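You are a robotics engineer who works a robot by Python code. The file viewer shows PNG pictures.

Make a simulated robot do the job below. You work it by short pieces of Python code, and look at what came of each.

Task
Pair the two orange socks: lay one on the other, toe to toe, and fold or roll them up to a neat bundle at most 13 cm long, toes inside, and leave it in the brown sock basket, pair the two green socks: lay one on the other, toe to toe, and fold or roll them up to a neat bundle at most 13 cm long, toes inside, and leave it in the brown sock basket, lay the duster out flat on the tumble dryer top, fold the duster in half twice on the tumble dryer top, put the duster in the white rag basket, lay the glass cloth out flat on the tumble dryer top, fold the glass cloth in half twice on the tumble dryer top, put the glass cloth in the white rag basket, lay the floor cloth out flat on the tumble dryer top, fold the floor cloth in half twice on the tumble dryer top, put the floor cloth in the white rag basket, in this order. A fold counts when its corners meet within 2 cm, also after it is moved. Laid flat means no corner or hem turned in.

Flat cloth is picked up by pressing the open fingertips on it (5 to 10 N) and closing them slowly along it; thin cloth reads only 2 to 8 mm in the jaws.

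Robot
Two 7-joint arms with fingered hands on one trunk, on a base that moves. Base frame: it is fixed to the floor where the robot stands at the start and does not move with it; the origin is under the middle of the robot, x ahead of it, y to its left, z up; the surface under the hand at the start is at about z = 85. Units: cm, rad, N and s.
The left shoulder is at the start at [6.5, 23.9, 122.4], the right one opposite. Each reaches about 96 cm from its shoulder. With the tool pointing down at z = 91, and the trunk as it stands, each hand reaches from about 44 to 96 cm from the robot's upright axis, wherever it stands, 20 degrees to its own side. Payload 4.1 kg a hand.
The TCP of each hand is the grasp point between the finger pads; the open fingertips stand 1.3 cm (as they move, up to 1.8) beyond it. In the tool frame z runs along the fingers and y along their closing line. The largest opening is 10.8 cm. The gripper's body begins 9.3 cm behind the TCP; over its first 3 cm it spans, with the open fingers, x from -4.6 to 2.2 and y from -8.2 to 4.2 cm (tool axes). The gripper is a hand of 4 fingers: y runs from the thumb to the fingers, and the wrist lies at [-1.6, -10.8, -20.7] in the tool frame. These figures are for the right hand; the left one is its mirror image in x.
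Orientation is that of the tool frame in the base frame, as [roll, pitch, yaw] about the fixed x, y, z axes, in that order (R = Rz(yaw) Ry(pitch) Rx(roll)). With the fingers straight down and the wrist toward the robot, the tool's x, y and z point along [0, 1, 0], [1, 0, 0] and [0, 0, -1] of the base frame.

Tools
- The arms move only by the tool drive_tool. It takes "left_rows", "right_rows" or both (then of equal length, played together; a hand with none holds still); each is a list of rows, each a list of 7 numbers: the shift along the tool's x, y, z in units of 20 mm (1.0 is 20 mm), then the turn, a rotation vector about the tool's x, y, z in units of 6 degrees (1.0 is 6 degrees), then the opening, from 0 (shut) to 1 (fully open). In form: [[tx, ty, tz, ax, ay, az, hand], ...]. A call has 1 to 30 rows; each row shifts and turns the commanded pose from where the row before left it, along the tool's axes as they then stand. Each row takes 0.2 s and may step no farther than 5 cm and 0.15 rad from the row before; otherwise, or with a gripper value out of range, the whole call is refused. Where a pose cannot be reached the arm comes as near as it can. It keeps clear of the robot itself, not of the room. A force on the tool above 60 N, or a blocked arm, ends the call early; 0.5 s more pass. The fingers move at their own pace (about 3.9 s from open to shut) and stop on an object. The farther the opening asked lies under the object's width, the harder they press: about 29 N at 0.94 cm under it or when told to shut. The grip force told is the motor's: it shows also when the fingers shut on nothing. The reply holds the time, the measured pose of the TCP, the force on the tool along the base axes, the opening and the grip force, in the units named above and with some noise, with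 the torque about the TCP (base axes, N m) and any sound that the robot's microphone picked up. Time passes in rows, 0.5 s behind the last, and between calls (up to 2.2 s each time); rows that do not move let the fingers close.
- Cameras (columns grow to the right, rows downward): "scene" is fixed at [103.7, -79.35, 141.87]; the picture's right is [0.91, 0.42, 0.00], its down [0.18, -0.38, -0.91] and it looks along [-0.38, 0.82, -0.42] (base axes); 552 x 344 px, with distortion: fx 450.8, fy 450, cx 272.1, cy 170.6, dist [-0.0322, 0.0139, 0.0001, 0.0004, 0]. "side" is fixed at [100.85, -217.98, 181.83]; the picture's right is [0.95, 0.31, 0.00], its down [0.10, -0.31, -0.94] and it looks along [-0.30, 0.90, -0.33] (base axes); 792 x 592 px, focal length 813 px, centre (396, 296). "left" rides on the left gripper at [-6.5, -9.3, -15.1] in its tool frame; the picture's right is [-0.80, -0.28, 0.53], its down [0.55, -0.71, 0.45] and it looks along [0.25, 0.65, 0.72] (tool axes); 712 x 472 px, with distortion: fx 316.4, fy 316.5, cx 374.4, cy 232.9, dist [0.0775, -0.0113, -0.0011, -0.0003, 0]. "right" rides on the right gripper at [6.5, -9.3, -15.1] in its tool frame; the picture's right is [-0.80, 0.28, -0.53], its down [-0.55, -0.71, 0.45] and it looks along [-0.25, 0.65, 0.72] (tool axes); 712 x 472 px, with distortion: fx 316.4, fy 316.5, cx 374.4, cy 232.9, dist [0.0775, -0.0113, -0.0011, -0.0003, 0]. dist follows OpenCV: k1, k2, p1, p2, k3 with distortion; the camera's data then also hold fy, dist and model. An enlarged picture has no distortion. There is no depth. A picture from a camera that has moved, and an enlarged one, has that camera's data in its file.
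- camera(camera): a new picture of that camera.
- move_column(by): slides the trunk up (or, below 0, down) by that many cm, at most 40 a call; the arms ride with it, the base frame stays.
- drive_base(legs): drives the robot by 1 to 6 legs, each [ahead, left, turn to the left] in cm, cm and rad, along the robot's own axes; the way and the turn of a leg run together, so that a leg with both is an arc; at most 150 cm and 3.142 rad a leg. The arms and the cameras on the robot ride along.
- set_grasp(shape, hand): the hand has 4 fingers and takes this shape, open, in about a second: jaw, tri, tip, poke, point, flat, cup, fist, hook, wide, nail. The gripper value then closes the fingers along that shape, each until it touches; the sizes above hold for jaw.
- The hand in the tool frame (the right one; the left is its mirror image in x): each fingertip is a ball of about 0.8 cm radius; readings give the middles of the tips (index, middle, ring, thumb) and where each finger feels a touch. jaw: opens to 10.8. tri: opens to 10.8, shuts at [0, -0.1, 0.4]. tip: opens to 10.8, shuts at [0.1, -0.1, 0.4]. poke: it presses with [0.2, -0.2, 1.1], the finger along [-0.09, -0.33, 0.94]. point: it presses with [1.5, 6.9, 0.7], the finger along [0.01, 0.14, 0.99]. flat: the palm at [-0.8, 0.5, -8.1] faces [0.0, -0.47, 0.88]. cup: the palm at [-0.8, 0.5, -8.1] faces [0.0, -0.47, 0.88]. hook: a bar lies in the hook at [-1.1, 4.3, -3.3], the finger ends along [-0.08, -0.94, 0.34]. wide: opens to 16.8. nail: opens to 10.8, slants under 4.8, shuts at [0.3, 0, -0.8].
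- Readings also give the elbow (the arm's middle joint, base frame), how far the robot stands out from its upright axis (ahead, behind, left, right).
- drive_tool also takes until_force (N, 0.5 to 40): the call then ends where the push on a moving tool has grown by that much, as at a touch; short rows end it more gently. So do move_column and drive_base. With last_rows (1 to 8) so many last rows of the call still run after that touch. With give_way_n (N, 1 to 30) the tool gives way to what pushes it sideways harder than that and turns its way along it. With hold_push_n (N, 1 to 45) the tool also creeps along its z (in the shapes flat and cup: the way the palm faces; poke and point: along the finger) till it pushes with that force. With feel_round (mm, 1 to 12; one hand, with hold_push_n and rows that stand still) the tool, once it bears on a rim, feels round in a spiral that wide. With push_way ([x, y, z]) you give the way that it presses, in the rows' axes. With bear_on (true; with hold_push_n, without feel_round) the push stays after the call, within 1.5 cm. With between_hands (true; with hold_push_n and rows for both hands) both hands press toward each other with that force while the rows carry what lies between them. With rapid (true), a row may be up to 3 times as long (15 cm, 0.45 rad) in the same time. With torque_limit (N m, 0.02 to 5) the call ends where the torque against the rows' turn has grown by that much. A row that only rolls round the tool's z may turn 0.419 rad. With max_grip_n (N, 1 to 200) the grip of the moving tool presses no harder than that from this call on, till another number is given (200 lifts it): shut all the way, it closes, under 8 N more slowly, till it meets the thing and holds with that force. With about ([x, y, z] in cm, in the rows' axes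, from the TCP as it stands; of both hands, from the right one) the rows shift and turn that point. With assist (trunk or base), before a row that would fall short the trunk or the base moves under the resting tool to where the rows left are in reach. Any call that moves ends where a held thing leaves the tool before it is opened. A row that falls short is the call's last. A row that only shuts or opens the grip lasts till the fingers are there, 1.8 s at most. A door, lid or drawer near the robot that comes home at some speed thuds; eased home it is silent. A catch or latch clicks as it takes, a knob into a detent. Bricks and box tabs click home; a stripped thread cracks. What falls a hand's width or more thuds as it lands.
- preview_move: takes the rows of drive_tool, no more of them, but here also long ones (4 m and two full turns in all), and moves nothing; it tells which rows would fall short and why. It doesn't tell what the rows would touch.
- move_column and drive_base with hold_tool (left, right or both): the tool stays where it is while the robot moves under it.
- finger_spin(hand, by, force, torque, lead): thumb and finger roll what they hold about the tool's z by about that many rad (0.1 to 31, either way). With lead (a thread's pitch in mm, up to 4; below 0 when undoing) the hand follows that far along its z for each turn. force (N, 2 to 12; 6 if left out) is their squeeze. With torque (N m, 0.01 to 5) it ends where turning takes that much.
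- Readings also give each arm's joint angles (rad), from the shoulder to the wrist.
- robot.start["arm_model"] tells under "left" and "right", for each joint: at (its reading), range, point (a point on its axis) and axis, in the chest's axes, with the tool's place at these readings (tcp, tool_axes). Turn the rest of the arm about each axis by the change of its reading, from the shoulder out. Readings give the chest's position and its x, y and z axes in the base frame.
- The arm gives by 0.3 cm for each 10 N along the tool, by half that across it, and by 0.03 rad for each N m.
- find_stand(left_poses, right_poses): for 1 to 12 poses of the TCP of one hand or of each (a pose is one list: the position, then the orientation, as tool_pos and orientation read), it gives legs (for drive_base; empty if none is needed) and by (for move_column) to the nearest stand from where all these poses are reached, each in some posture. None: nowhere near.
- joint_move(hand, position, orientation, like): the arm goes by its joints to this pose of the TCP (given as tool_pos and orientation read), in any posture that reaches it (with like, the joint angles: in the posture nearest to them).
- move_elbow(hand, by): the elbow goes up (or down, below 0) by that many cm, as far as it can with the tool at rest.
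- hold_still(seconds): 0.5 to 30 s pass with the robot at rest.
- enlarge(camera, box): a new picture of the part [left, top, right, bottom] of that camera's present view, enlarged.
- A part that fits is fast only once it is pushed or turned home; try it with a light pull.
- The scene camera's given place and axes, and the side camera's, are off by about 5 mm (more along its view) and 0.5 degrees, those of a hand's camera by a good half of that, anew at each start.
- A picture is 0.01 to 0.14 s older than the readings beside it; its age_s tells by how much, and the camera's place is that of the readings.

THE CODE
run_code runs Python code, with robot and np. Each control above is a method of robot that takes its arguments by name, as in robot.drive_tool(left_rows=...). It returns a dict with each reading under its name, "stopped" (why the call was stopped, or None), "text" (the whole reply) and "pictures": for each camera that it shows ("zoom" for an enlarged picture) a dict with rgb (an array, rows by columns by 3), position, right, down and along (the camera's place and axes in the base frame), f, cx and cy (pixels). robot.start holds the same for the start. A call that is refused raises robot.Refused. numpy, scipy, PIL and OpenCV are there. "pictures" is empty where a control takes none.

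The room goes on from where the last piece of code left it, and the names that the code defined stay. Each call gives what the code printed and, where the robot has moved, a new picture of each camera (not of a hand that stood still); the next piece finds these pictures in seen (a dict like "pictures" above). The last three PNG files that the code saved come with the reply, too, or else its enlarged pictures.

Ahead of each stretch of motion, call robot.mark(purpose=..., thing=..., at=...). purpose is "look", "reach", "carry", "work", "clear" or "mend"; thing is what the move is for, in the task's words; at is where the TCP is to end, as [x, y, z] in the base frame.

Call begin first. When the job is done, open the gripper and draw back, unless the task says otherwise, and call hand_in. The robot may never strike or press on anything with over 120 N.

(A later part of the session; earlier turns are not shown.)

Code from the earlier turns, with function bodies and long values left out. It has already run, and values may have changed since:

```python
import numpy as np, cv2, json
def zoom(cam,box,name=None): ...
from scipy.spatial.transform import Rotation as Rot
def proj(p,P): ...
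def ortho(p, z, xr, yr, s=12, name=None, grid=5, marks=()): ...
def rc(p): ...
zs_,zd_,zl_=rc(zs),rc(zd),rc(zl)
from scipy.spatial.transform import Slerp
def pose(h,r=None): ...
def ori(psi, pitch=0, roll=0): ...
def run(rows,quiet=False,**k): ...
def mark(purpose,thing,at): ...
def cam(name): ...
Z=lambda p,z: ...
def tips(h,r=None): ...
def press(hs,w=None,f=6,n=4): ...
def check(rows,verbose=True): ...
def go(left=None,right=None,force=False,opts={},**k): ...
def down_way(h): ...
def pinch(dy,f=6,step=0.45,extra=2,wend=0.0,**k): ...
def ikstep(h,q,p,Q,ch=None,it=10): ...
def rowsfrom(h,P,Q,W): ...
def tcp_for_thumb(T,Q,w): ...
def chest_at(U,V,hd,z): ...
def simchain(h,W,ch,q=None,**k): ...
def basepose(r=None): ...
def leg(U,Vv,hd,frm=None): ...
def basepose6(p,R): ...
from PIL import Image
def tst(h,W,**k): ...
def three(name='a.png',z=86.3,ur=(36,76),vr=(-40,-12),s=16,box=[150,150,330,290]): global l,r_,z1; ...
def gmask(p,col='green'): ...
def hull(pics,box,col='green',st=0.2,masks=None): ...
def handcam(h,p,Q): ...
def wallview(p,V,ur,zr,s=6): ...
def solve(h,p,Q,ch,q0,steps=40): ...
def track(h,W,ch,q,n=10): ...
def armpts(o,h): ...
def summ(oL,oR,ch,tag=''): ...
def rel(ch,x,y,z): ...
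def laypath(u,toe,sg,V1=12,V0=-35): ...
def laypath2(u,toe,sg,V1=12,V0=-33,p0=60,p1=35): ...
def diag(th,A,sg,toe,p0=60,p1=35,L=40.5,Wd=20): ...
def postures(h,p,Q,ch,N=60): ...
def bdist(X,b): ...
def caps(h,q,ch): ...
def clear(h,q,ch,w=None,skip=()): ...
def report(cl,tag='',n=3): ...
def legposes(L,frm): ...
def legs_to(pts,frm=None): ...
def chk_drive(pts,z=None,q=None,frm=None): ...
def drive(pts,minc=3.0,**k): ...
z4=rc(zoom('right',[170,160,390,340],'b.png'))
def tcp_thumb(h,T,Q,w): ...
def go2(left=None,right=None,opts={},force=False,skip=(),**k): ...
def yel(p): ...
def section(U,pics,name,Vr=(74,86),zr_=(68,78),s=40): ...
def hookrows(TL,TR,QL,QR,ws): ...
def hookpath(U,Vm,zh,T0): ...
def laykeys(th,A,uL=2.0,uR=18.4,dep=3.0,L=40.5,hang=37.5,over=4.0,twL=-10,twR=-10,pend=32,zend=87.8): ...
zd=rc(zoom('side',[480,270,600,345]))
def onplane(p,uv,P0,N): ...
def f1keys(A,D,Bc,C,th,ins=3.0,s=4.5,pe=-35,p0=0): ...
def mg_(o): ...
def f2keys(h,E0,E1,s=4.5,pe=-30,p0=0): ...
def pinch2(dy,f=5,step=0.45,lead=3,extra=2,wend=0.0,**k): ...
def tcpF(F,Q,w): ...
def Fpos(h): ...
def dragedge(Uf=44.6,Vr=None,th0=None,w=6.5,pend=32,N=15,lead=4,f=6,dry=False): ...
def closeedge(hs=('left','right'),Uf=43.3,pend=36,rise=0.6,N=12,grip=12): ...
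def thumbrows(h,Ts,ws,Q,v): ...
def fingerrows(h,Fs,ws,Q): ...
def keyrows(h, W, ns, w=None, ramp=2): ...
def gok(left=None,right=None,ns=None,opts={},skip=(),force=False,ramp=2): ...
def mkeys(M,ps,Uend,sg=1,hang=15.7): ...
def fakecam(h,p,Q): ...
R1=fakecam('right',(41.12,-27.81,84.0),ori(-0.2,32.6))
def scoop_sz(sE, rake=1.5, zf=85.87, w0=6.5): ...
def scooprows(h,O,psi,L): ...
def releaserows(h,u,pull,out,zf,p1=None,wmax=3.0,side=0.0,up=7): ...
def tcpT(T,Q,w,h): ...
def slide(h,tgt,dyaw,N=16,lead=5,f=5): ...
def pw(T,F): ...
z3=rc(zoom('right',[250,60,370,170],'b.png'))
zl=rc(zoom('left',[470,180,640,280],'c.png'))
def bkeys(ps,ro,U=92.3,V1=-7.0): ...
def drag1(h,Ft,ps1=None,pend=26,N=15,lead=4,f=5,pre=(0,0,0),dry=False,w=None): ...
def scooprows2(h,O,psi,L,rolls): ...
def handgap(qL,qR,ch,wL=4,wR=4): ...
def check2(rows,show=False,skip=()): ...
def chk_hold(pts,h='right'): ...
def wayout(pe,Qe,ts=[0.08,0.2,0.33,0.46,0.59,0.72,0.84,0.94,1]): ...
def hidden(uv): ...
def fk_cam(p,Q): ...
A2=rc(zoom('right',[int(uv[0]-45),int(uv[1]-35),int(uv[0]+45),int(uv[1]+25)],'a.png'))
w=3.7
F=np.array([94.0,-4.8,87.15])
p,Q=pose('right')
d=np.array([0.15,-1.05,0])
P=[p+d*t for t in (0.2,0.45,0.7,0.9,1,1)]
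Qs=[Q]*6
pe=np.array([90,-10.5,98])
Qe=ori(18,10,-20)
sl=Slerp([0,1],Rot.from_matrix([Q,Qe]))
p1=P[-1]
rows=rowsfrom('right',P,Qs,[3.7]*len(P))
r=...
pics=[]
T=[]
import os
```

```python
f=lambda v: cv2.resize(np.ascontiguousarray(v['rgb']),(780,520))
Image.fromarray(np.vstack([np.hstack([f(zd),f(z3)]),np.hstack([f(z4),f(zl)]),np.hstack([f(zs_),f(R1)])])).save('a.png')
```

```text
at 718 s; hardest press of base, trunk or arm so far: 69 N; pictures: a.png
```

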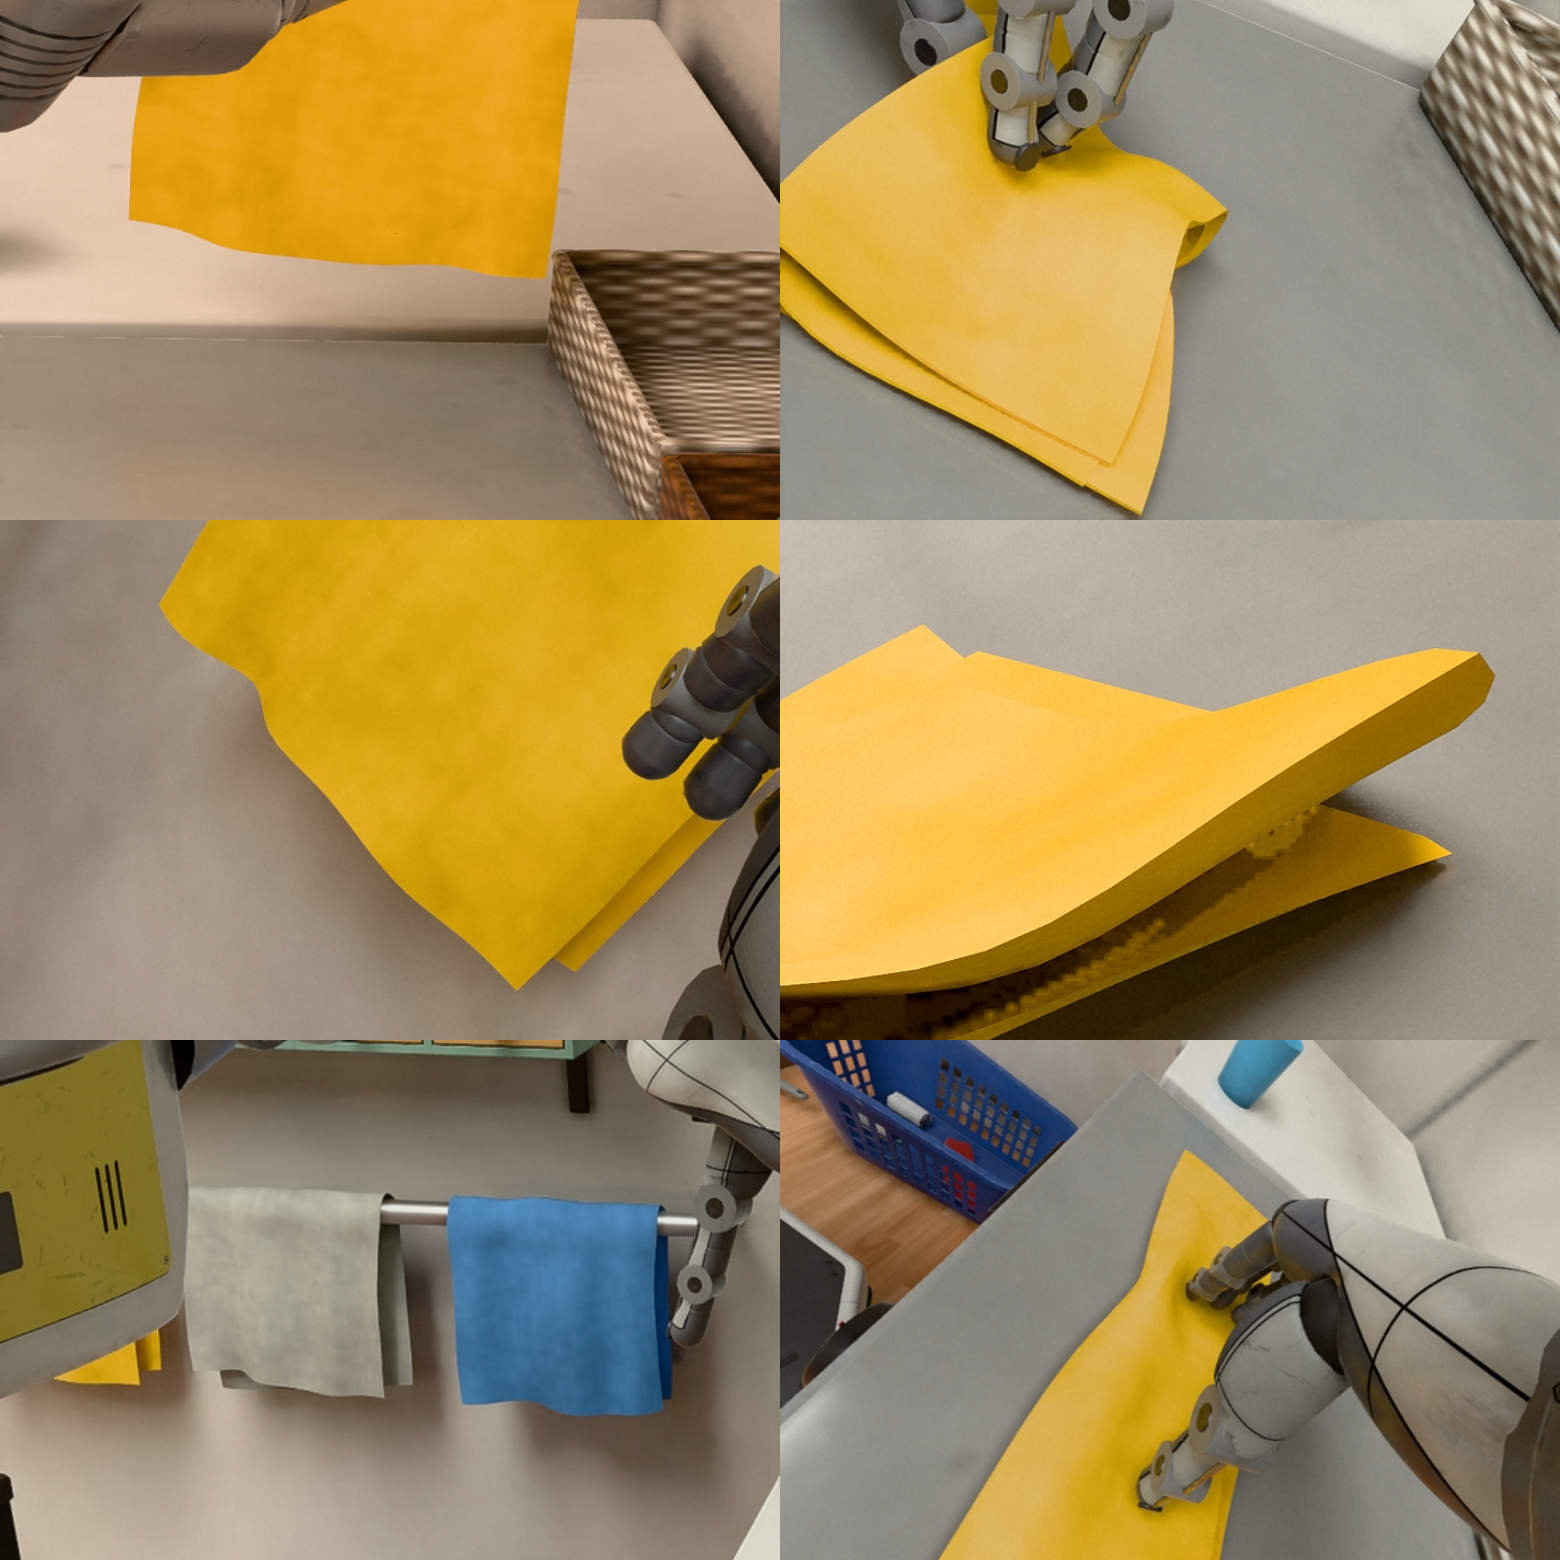

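```python
Q=ori(0,0,10); w=9.7; F=np.array([97.0,-7.9,88.9]); p=tcpF(F,Q,w); print(p)
mark('mend','duster',p)
r=go2(right=[(Z(p+[-0.3,0.3,0],96.5),Q,w),(Z(p,93),Q,w),(p,Q,w)],rad=2,v=2,wv=6,skip=('wallU',))
if r:
    print(tips('right'))
    b=rc(zoom('scene',[340,130,460,225],'b.png')); a=rc(zoom('right',[230,150,500,440],'a.png'))
```

```text
[91.35 -7.97 89.29]
 chk right n 12 margin 0.92(j3) err 0.00 elb [ 58. -35. 122.] q [ 1.04  0.84 -1.49  1.24  0.68 -0.69  1.59]
  clear right baskets 3.6, cupboard 9.4, machines 10.1
  hands apart 49.8 (row 0)
right p [91.36 -8.01 89.16] psi -0.1 z [ 0.    0.17 -0.99] w 9.74 gf 0.1 F [ 2.08 -0.37 -1.3 ] elb [ 57. -35. 122.] q [ 1.03  0.84 -1.49  1.24  0.68 -0.7   1.59]
[[ 96.97  -7.01  89.  ]
 [ 96.92  -9.02  88.55]
 [ 96.98 -10.75  88.66]
 [ 85.73  -8.7   88.79]]
at 720 s; hardest press of base, trunk or arm so far: 69 N; pictures: scene, right, side, b.png, a.png
```

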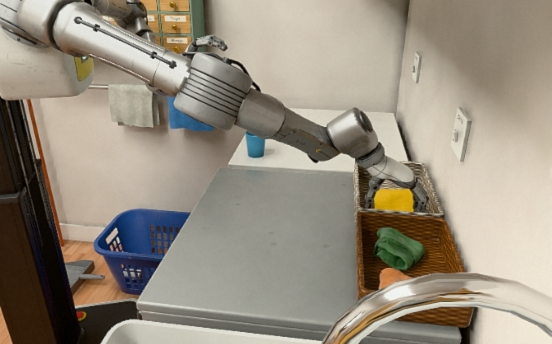

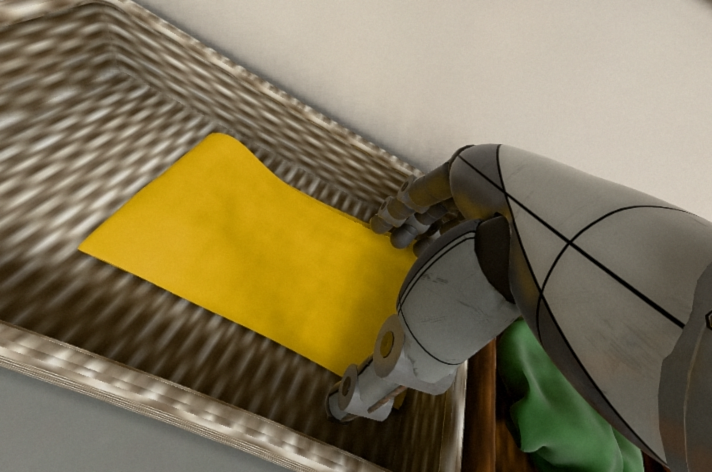

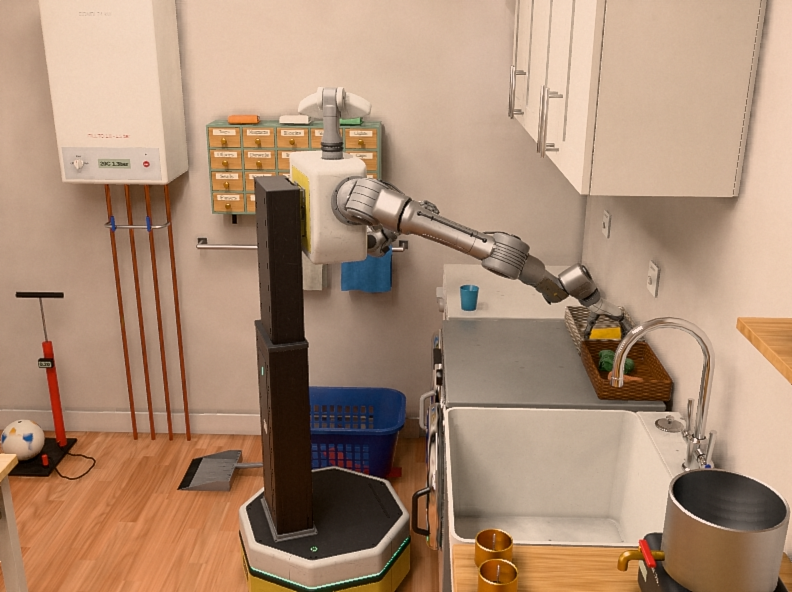

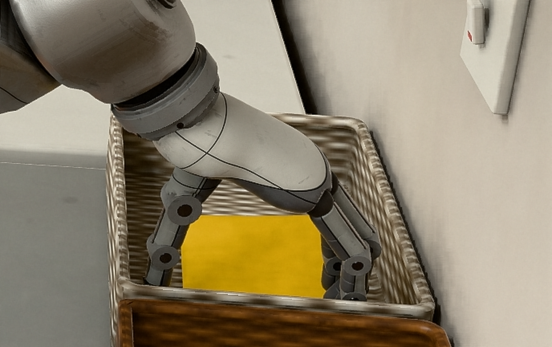

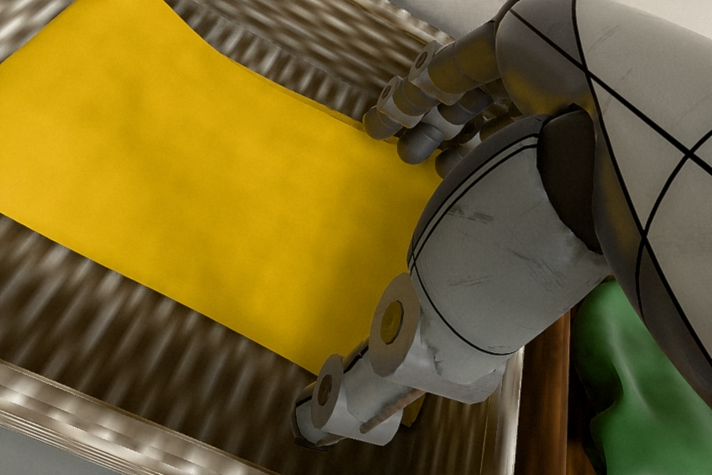

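```python
def strip(p): return ortho(p,86.1,(84,103),(-14,10),30,grid=1)
S0=cam('right'); p,Q=pose('right')
mark('mend','duster',p+[1.4,0,-1.8])
r=run(rowsfrom('right',[p-[0,0,d] for d in (0.4,0.8,1.2,1.5)],Q,[9.7]*4))
if not r['stopped']:
    r=press(['right'],f=3,n=3); print(tips('right')); S1=cam('right'); Z1=rc(zoom('right',[290,170,430,270]))
    if not r['stopped']:
        p,Q=pose('right')
        r=run(rowsfrom('right',[p+[d,0,0] for d in (0.3,0.7,1.1,1.4)],Q,[9.7]*4)); print(tips('right')); S2=cam('right'); Z2=rc(zoom('right',[290,170,430,270]))
        Image.fromarray(np.hstack([strip(S1),strip(S2)])).save('a.png'); Image.fromarray(np.hstack([Z1['rgb'],Z2['rgb']])).save('b.png')
```

```text
right p [91.4  -8.05 87.76] psi -0.1 z [ 0.    0.17 -0.99] w 9.74 gf 0.1 F [ 2.14 -1.64 -1.5 ] elb [ 57. -35. 121.] q [ 1.02  0.82 -1.48  1.21  0.66 -0.68  1.59]
right p [91.46 -7.96 87.37] psi -0.1 z [ 0.01  0.17 -0.99] w 9.72 gf 0.1 F [-0.3 -2.2  1.4] elb [ 57. -35. 121.] q [ 1.01  0.81 -1.48  1.19  0.65 -0.68  1.59]
[[ 97.07  -6.96  87.23]
 [ 97.02  -8.97  86.79]
 [ 97.08 -10.7   86.89]
 [ 85.83  -8.64  86.98]]
right p [92.8  -7.91 87.37] psi -0.1 z [ 0.01  0.17 -0.99] w 9.73 gf 0.1 F [ 0.84 -1.07  1.3 ] elb [ 57. -33. 121.] q [ 1.02  0.78 -1.49  1.11  0.7  -0.65  1.54]
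[[ 98.41  -6.9   87.23]
 [ 98.32  -8.87  86.8 ]
 [ 98.42 -10.65  86.9 ]
 [ 87.17  -8.59  86.97]]
at 724 s; hardest press of base, trunk or arm so far: 69 N; pictures: scene, right, side, a.png, b.png
```

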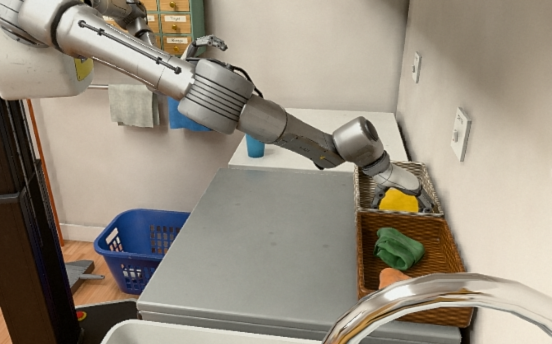

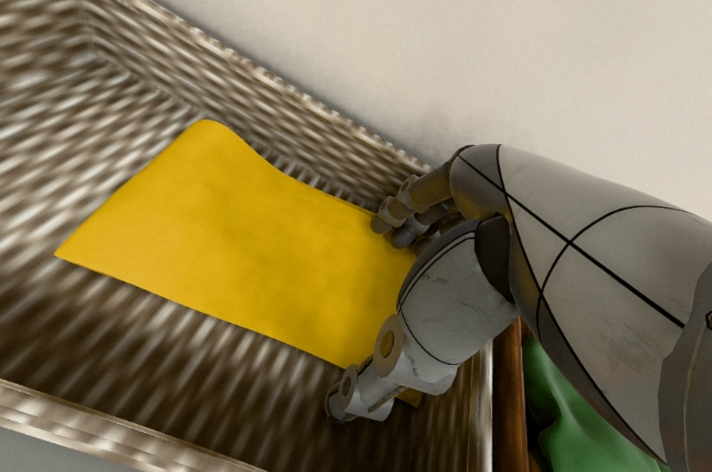

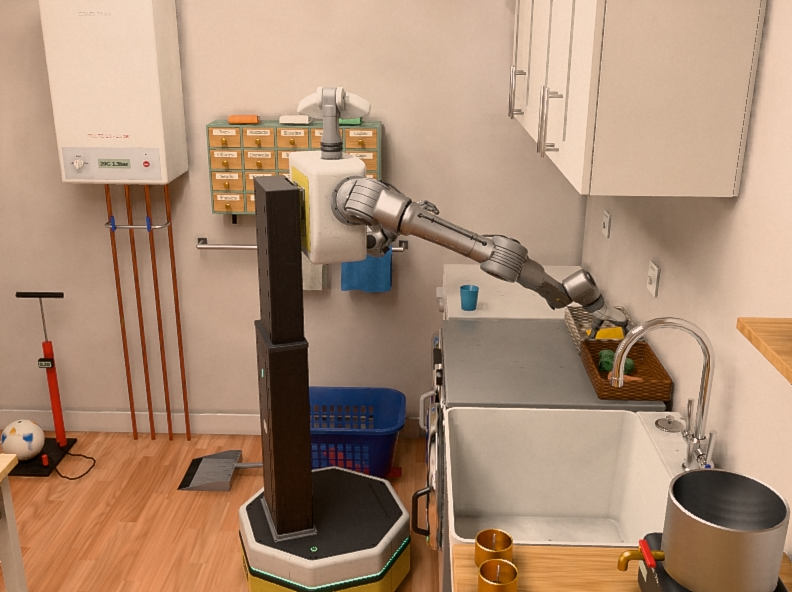

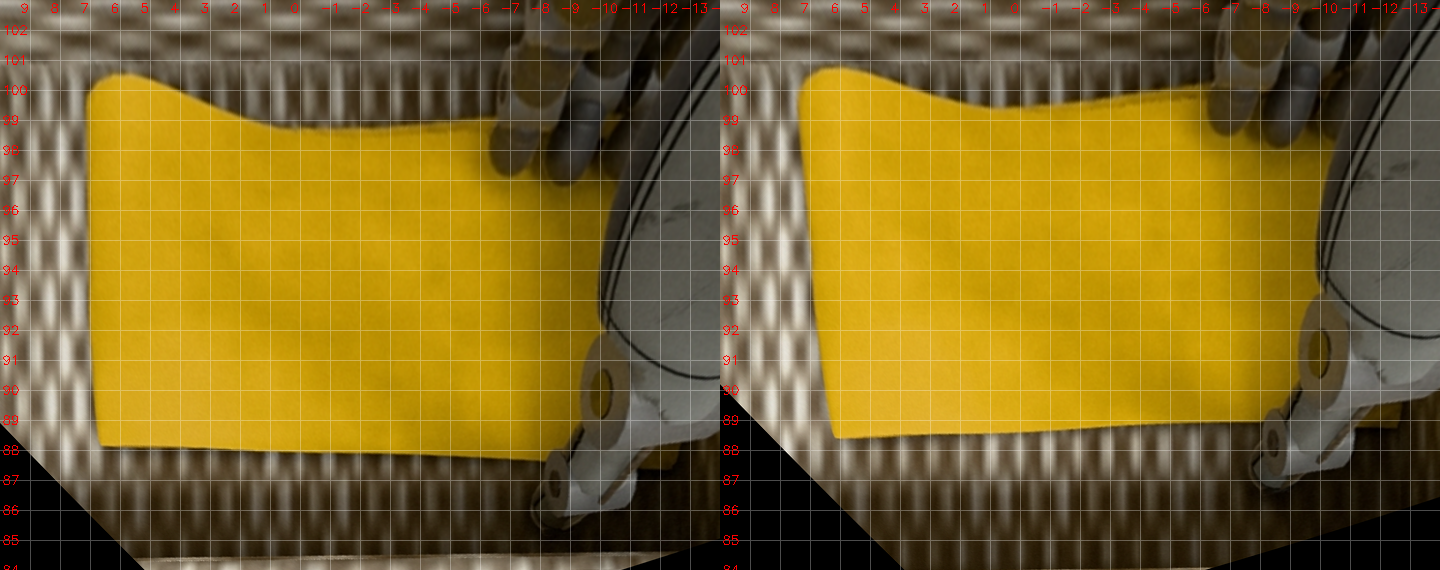

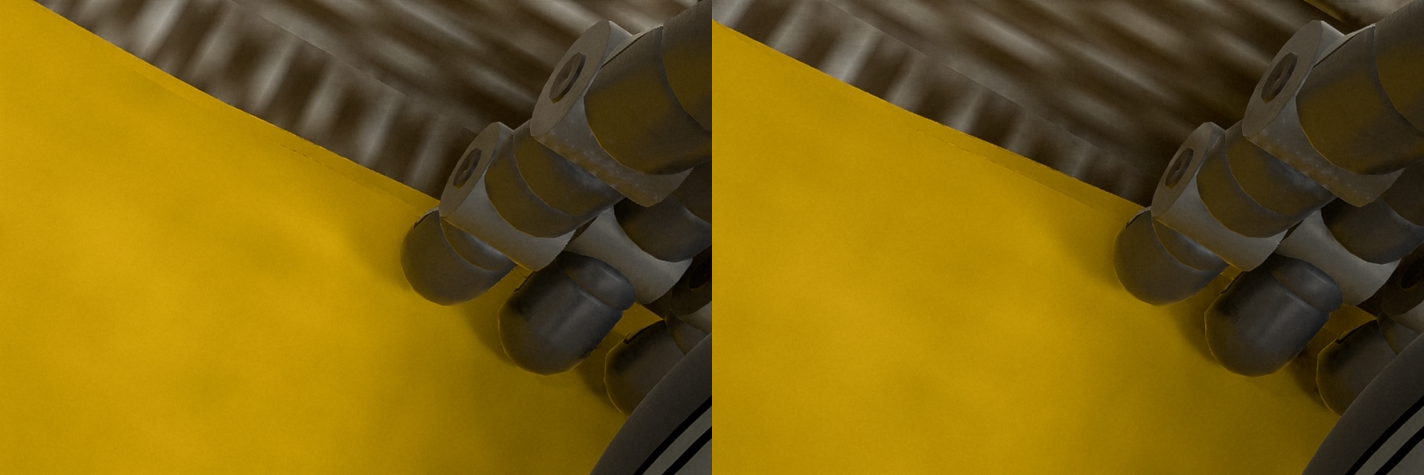

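```python
p,Q=pose('right')
r=run(rowsfrom('right',[p+[d,0,-0.05] for d in (0.1,0.25,0.45,0.65,0.75,0.75)],Q,[10.25,10.7,10.7,10.7,10.7,10.7])); print(tips('right')); S2=cam('right'); Z2=rc(zoom('right',[290,170,430,270]))
print([l for l in r['text'].split('\n') if 'finger' in l])
Image.fromarray(np.hstack([strip(S2)])).save('a.png'); Image.fromarray(np.hstack([Z1['rgb'],Z2['rgb']])).save('b.png')
```

```text
right p [93.61 -7.98 87.3 ] psi -0.1 z [ 0.01  0.17 -0.99] w 10.37 gf 0.1 F [-2.46 -1.39  1.6 ] elb [ 57. -33. 121.] q [ 1.03  0.76 -1.49  1.07  0.73 -0.62  1.51]
[[ 99.75  -7.    87.15]
 [ 99.86  -8.88  86.76]
 [ 99.88 -10.74  86.95]
 [ 87.54  -8.62  86.93]]
['left_fingertips: [[-0.87, 2.46, 0.48], [1.0, 2.49, 0.43], [2.83, 2.61, 0.02], [0.29, -2.56, 0.35]]', 'right_fingertips: [[0.94, 6.13, 0.37], [-0.98, 6.24, 0.43], [-2.78, 6.27, -0.08], [-0.7, -6.07, 0.2]]']
at 726 s; hardest press of base, trunk or arm so far: 69 N; pictures: scene, right, side, a.png, b.png
```

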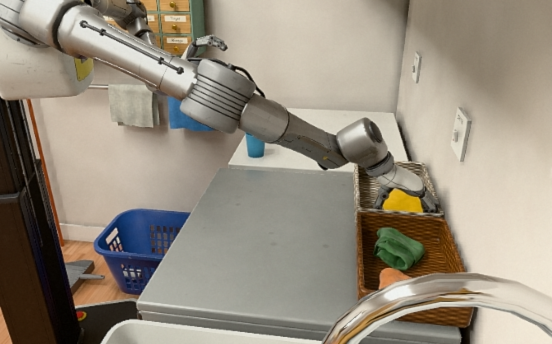

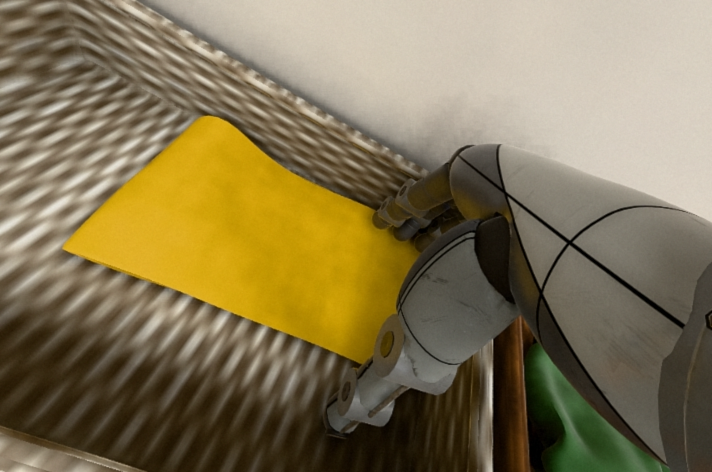

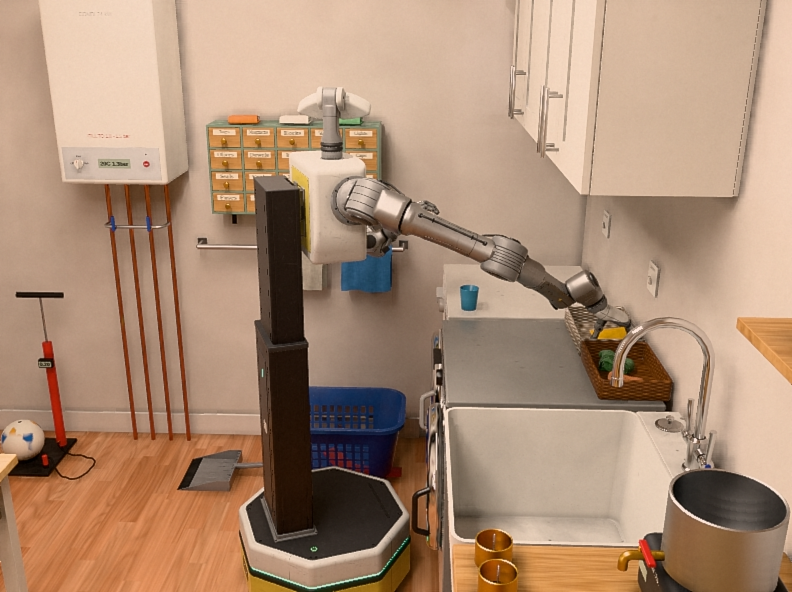

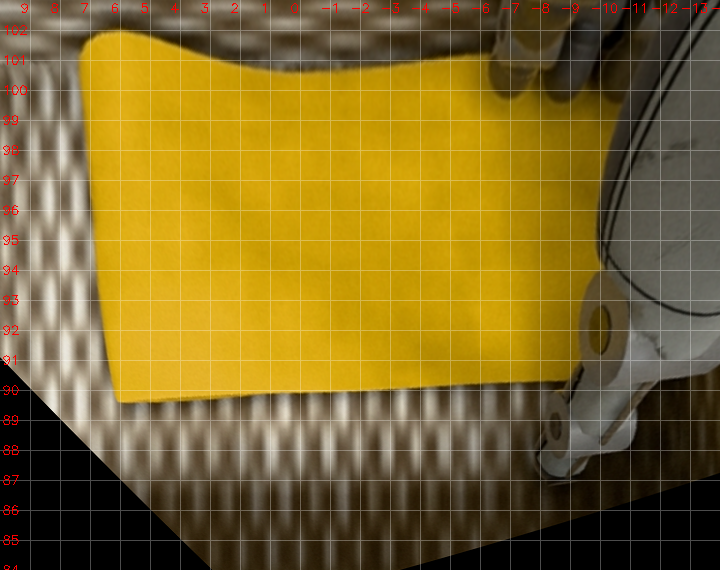

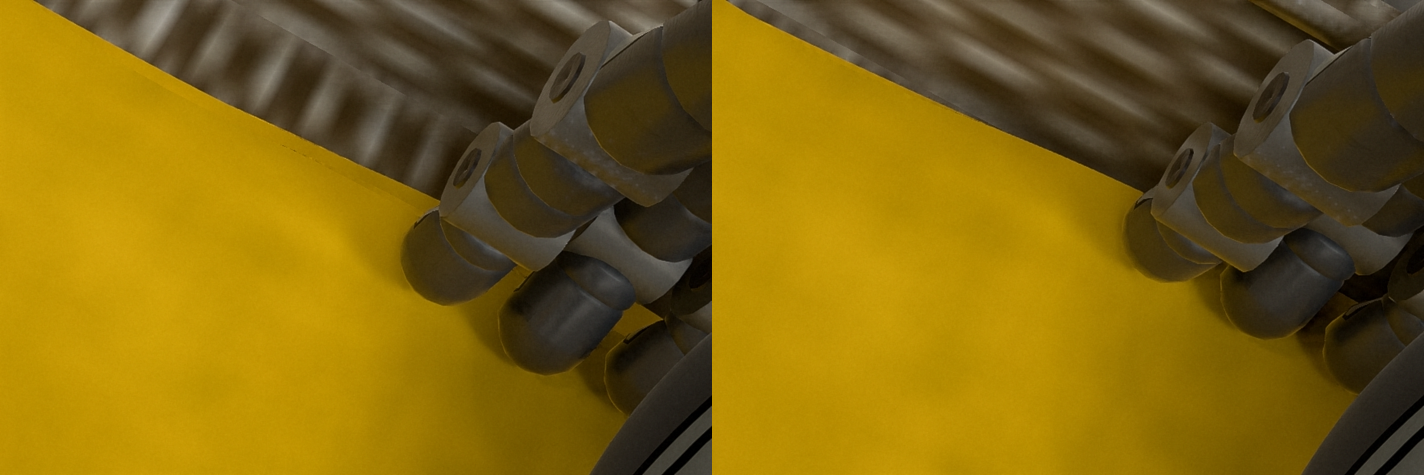

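```python
p,Q=pose('right'); pe=np.array([91,-11,98]); Qe=ori(18,10,-20); sl=Slerp([0,1],Rot.from_matrix([Q,Qe])); P=[];Qs=[];W=[]
for t,z,w in ((0,0.6,10.7),(0.02,2.0,10.7),(0.06,4.3,10.7),(0.25,6.8,7),(0.5,8.8,7),(0.75,10,7),(0.92,10.5,7),(1,pe[2]-p[2],7)):
    P.append(Z(p+(pe-p)*t,p[2]+z)); Qs.append(sl(t).as_matrix()); W.append(w)
rows=rowsfrom('right',P,Qs,W); print(np.abs(np.array(rows['right_rows'])[:,3:6]).max())
if check2(rows,skip=('wallU',)):
    mark('mend','duster',pe); r=run(rows)
    c=cam('right'); uv=proj(c,[[99.5,-11.5,86.3]])[0]
    A4=rc(zoom('right',[int(uv[0]-45),int(uv[1]-35),int(uv[0]+45),int(uv[1]+25)],'a.png'))
    Image.fromarray(np.hstack([ortho(A4,86.2,(95,104),(-15,-6),70,grid=1),ortho(c,86.2,(85,103),(-15,10),35,grid=1)])).save('b.png')
```

```text
1.164177802291053
 chk right n 8 margin 0.93(j3) err 0.00 elb [ 58. -37. 128.] q [ 1.19  0.95 -1.64  1.5   0.43 -1.    1.4 ]
  clear right baskets 2.2, machines 8.7, cupboard 9.5
  hands apart 50.4 (row 7)
Traceback (most recent call last):
  File "code280", line 6, in <module>
    mark('mend','duster',pe); r=run(rows)
                                ~~~^^^^^^
  File "code7", line 75, in run
    r=upd(robot.drive_tool(**{a:b[i:i+sz] for a,b in rows.items()},**k))
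          ~~~~~~~~~~~~~~~~^^^^^^^^^^^^^^^^^^^^^^^^^^^^^^^^^^^^^^^^^^^^^
Refused: row 5 steps farther than a row can; nothing moved
at 726 s; hardest press of base, trunk or arm so far: 69 N; pictures: scene, side
```

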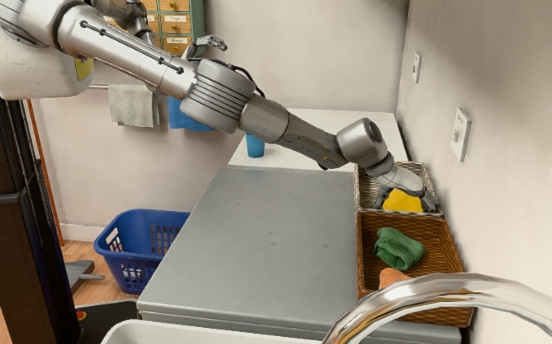

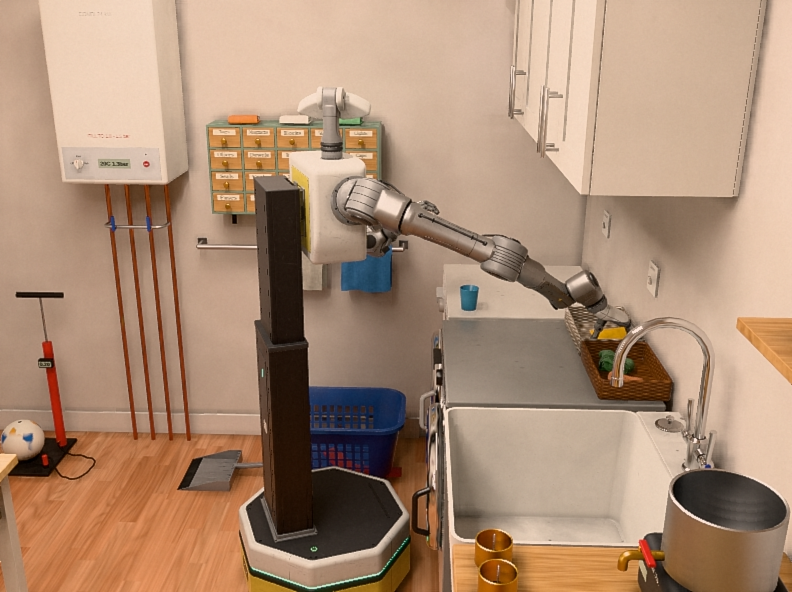

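```python
p,Q=pose('right'); P=[];Qs=[];W=[]
for t,z,w in ((0,0.6,10.7),(0.02,2.0,10.7),(0.06,4.3,10.7),(0.2,6.6,7),(0.39,8.4,7),(0.58,9.6,7),(0.76,10.3,7),(0.91,10.6,7),(1,pe[2]-p[2],7)):
    P.append(Z(p+(pe-p)*t,p[2]+z)); Qs.append(sl(t).as_matrix()); W.append(w)
rows=rowsfrom('right',P,Qs,W)
if check2(rows,skip=('wallU',)):
    mark('mend','duster',pe); r=run(rows)
    c=cam('right'); uv=proj(c,[[99.5,-11.5,86.3]])[0]
    A4=rc(zoom('right',[int(uv[0]-45),int(uv[1]-35),int(uv[0]+45),int(uv[1]+25)],'a.png'))
    Image.fromarray(np.hstack([ortho(A4,86.2,(95,104),(-15,-6),70,grid=1),ortho(c,86.2,(85,103),(-15,10),35,grid=1)])).save('b.png')
```

```text
chk right n 9 margin 0.93(j3) err 0.00 elb [ 58. -37. 128.] q [ 1.19  0.95 -1.64  1.5   0.43 -1.    1.4 ]
  clear right baskets 2.2, machines 8.7, cupboard 9.5
  hands apart 50.4 (row 8)
right p [ 91.07 -10.91  97.84] psi 18.1 z [ 0.26 -0.27 -0.93] w 6.96 gf 0.1 F [ 2.25 -0.11 -3.1 ] elb [ 58. -37. 128.] q [ 1.19  0.95 -1.63  1.5   0.44 -1.    1.39]
at 728 s; hardest press of base, trunk or arm so far: 69 N; pictures: scene, right, side, a.png, b.png
```

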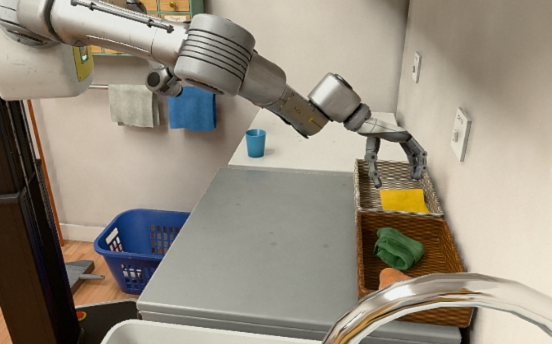

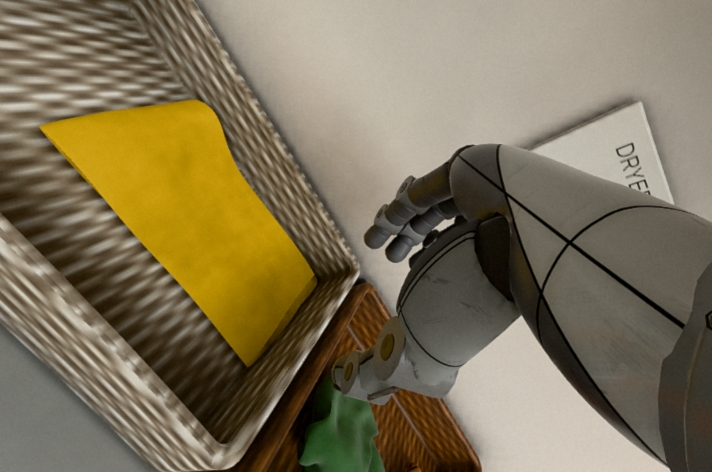

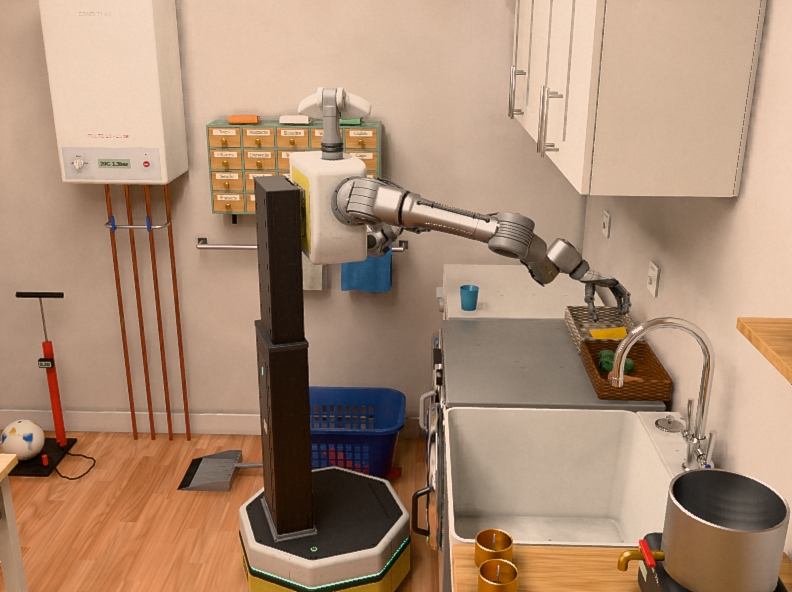

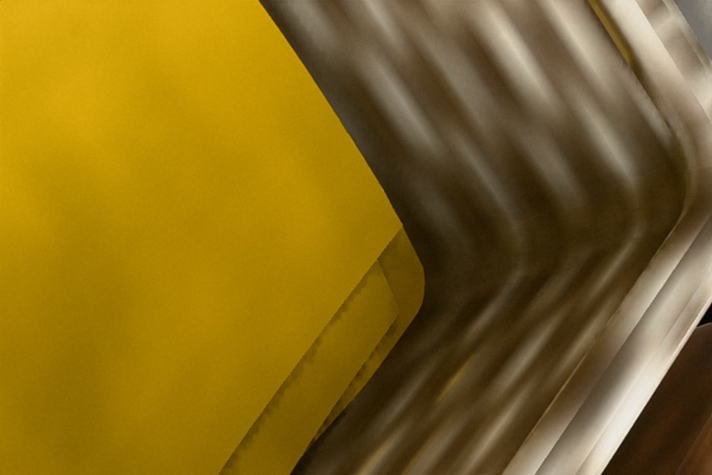

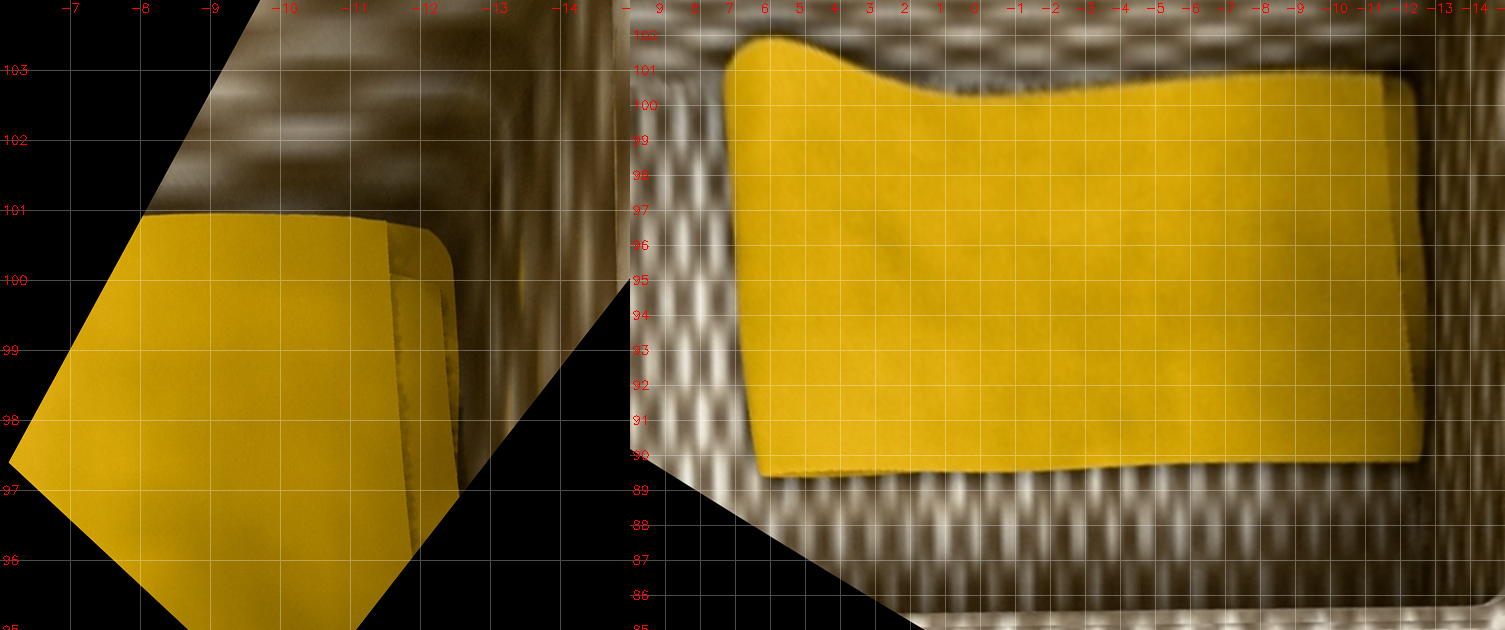

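```python
Q=ori(18,-4,-3); w=7; F=np.array([96.3,-6.3,87.1]); p=tcpF(F,Q,w); print(p, p-Q[:,1]*4.3)
mark('mend','duster',p)
r=go2(right=[(Z(p+[-0.3,-0.3,0],93),Q,5),(tcpF(F,Q,5),Q,5)],rad=3,skip=('wallU',)); w=5
if r and not r['stopped']:
    r=press(['right'],f=2.5,n=3); print(tips('right'))
    if not r['stopped']:
        p,Q=pose('right'); d=np.array([-1.9,1.8,0])
        P=[p+d*t for t in (0.1,0.3,0.55,0.8,0.95,1)]; Qs=[Q]*6; pe=np.array([90,-10,98]); Qe=ori(18,10,-20); sl=Slerp([0,1],Rot.from_matrix([Q,Qe])); p1=P[-1]
        for t,z in ((0,0.6),(0.03,2.2),(0.2,4.8),(0.48,7.4),(0.78,9.5),(1,pe[2]-p1[2])):
            P.append(Z(p1+(pe-p1)*t,p1[2]+z)); Qs.append(sl(t).as_matrix())
        rows=rowsfrom('right',P,Qs,[w]*len(P))
        if check2(rows,skip=('wallU',)):
            r=run(rows); c=cam('right'); uv=proj(c,[[98,-10,86.3]])[0]
            A5=rc(zoom('right',[int(uv[0]-45),int(uv[1]-35),int(uv[0]+45),int(uv[1]+25)],'a.png'))
            Image.fromarray(np.hstack([ortho(A5,86.2,(93,102),(-14,-5),70,grid=1),ortho(c,86.2,(85,103),(-15,12),35,grid=1)])).save('b.png')
```

```text
[92.24 -7.6  87.8 ] [88.16 -8.92 88.1 ]
 chk right n 7 margin 0.94(j3) err 0.00 elb [ 59. -29. 123.] q [ 1.15  0.71 -1.63  1.01  1.02 -0.63  1.  ]
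  clear right baskets 2.5, machines 9.0, cupboard 9.7
  hands apart 51.1 (row 0)
right p [93.22 -7.35 87.69] psi 17.9 z [-0.06 -0.07 -1.  ] w 4.98 gf 0.1 F [ 2.1  -2.14 -2.  ] elb [ 59. -29. 124.] q [ 1.16  0.71 -1.64  1.01  1.04 -0.63  1.  ]
right p [93.15 -7.36 87.4 ] psi 17.8 z [-0.05 -0.07 -1.  ] w 5.0 gf 0.0 F [ 2.94 -1.75  1.6 ] elb [ 59. -29. 123.] q [ 1.16  0.71 -1.64  1.    1.03 -0.62  1.  ]
[[95.87 -5.65 86.75]
 [96.53 -7.35 86.83]
 [97.15 -8.89 87.32]
 [90.03 -8.69 87.42]]
 chk right n 12 margin 0.89(j3) err 0.00 elb [ 59. -37. 129.] q [ 1.21  0.94 -1.67  1.54  0.43 -1.03  1.43]
  clear right baskets 2.2, machines 8.7, cupboard 9.0
  hands apart 49.1 (row 11)
right p [ 90.   -10.03  97.82] psi 18.3 z [ 0.26 -0.28 -0.92] w 4.91 gf 0.0 F [ 0.7   0.64 -4.  ] elb [ 59. -37. 128.] q [ 1.19  0.94 -1.65  1.54  0.42 -1.03  1.42]
at 734 s; hardest press of base, trunk or arm so far: 69 N; pictures: scene, right, side, a.png, b.png
```

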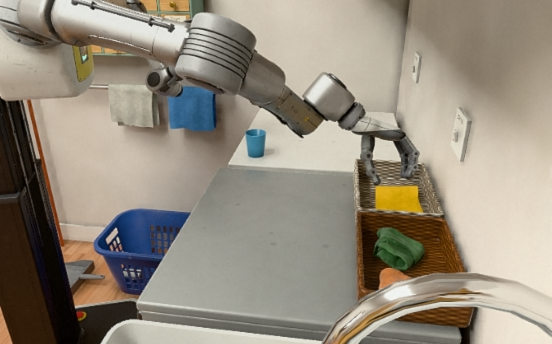

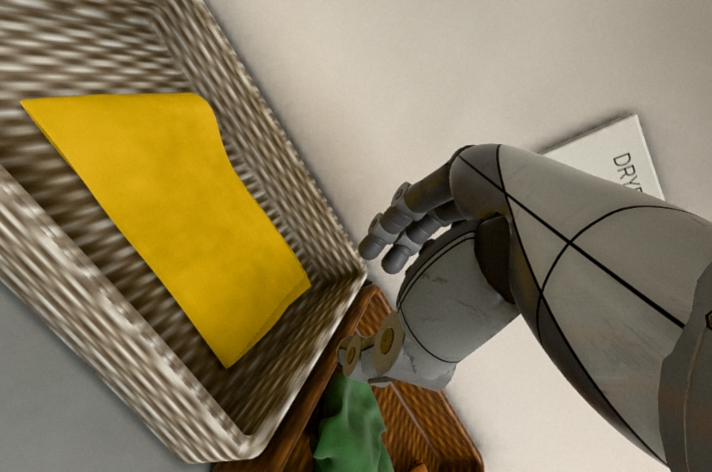

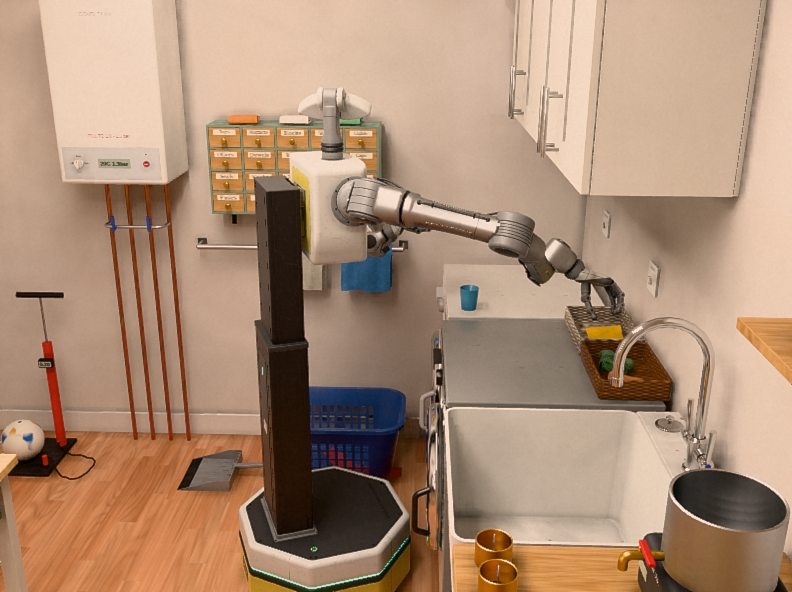

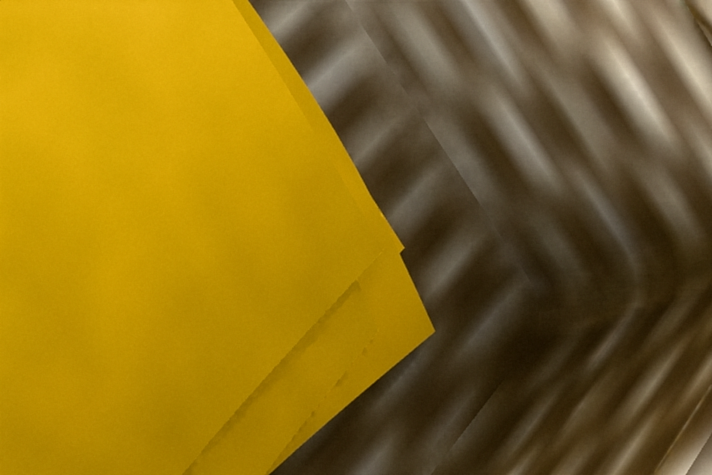

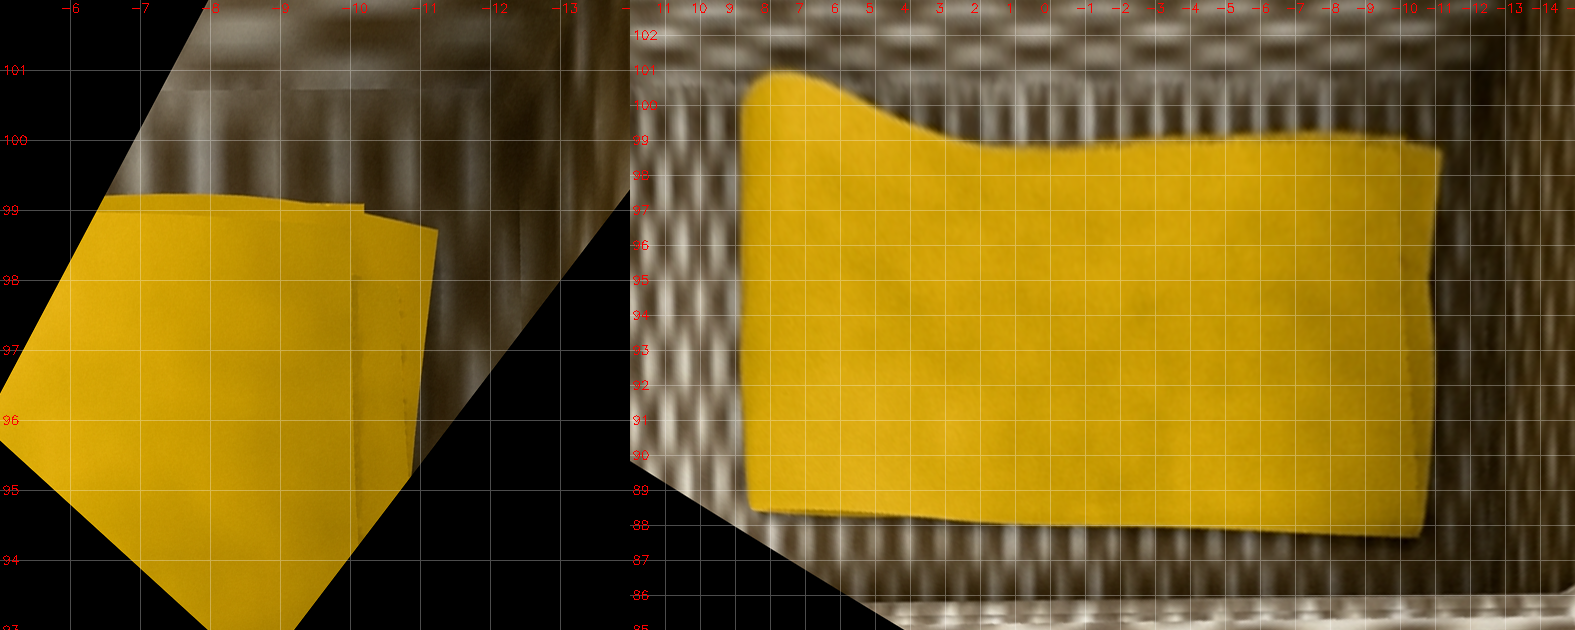

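```python
a=rc(zoom('scene',[95,70,245,150],'a.png')); b=rc(zoom('side',[280,225,420,310],'b.png')); print(a['rgb'].shape,b['rgb'].shape)
```

```text
(347, 552, 3) (592, 792, 3)
at 734 s; hardest press of base, trunk or arm so far: 69 N; pictures: a.png, b.png
```

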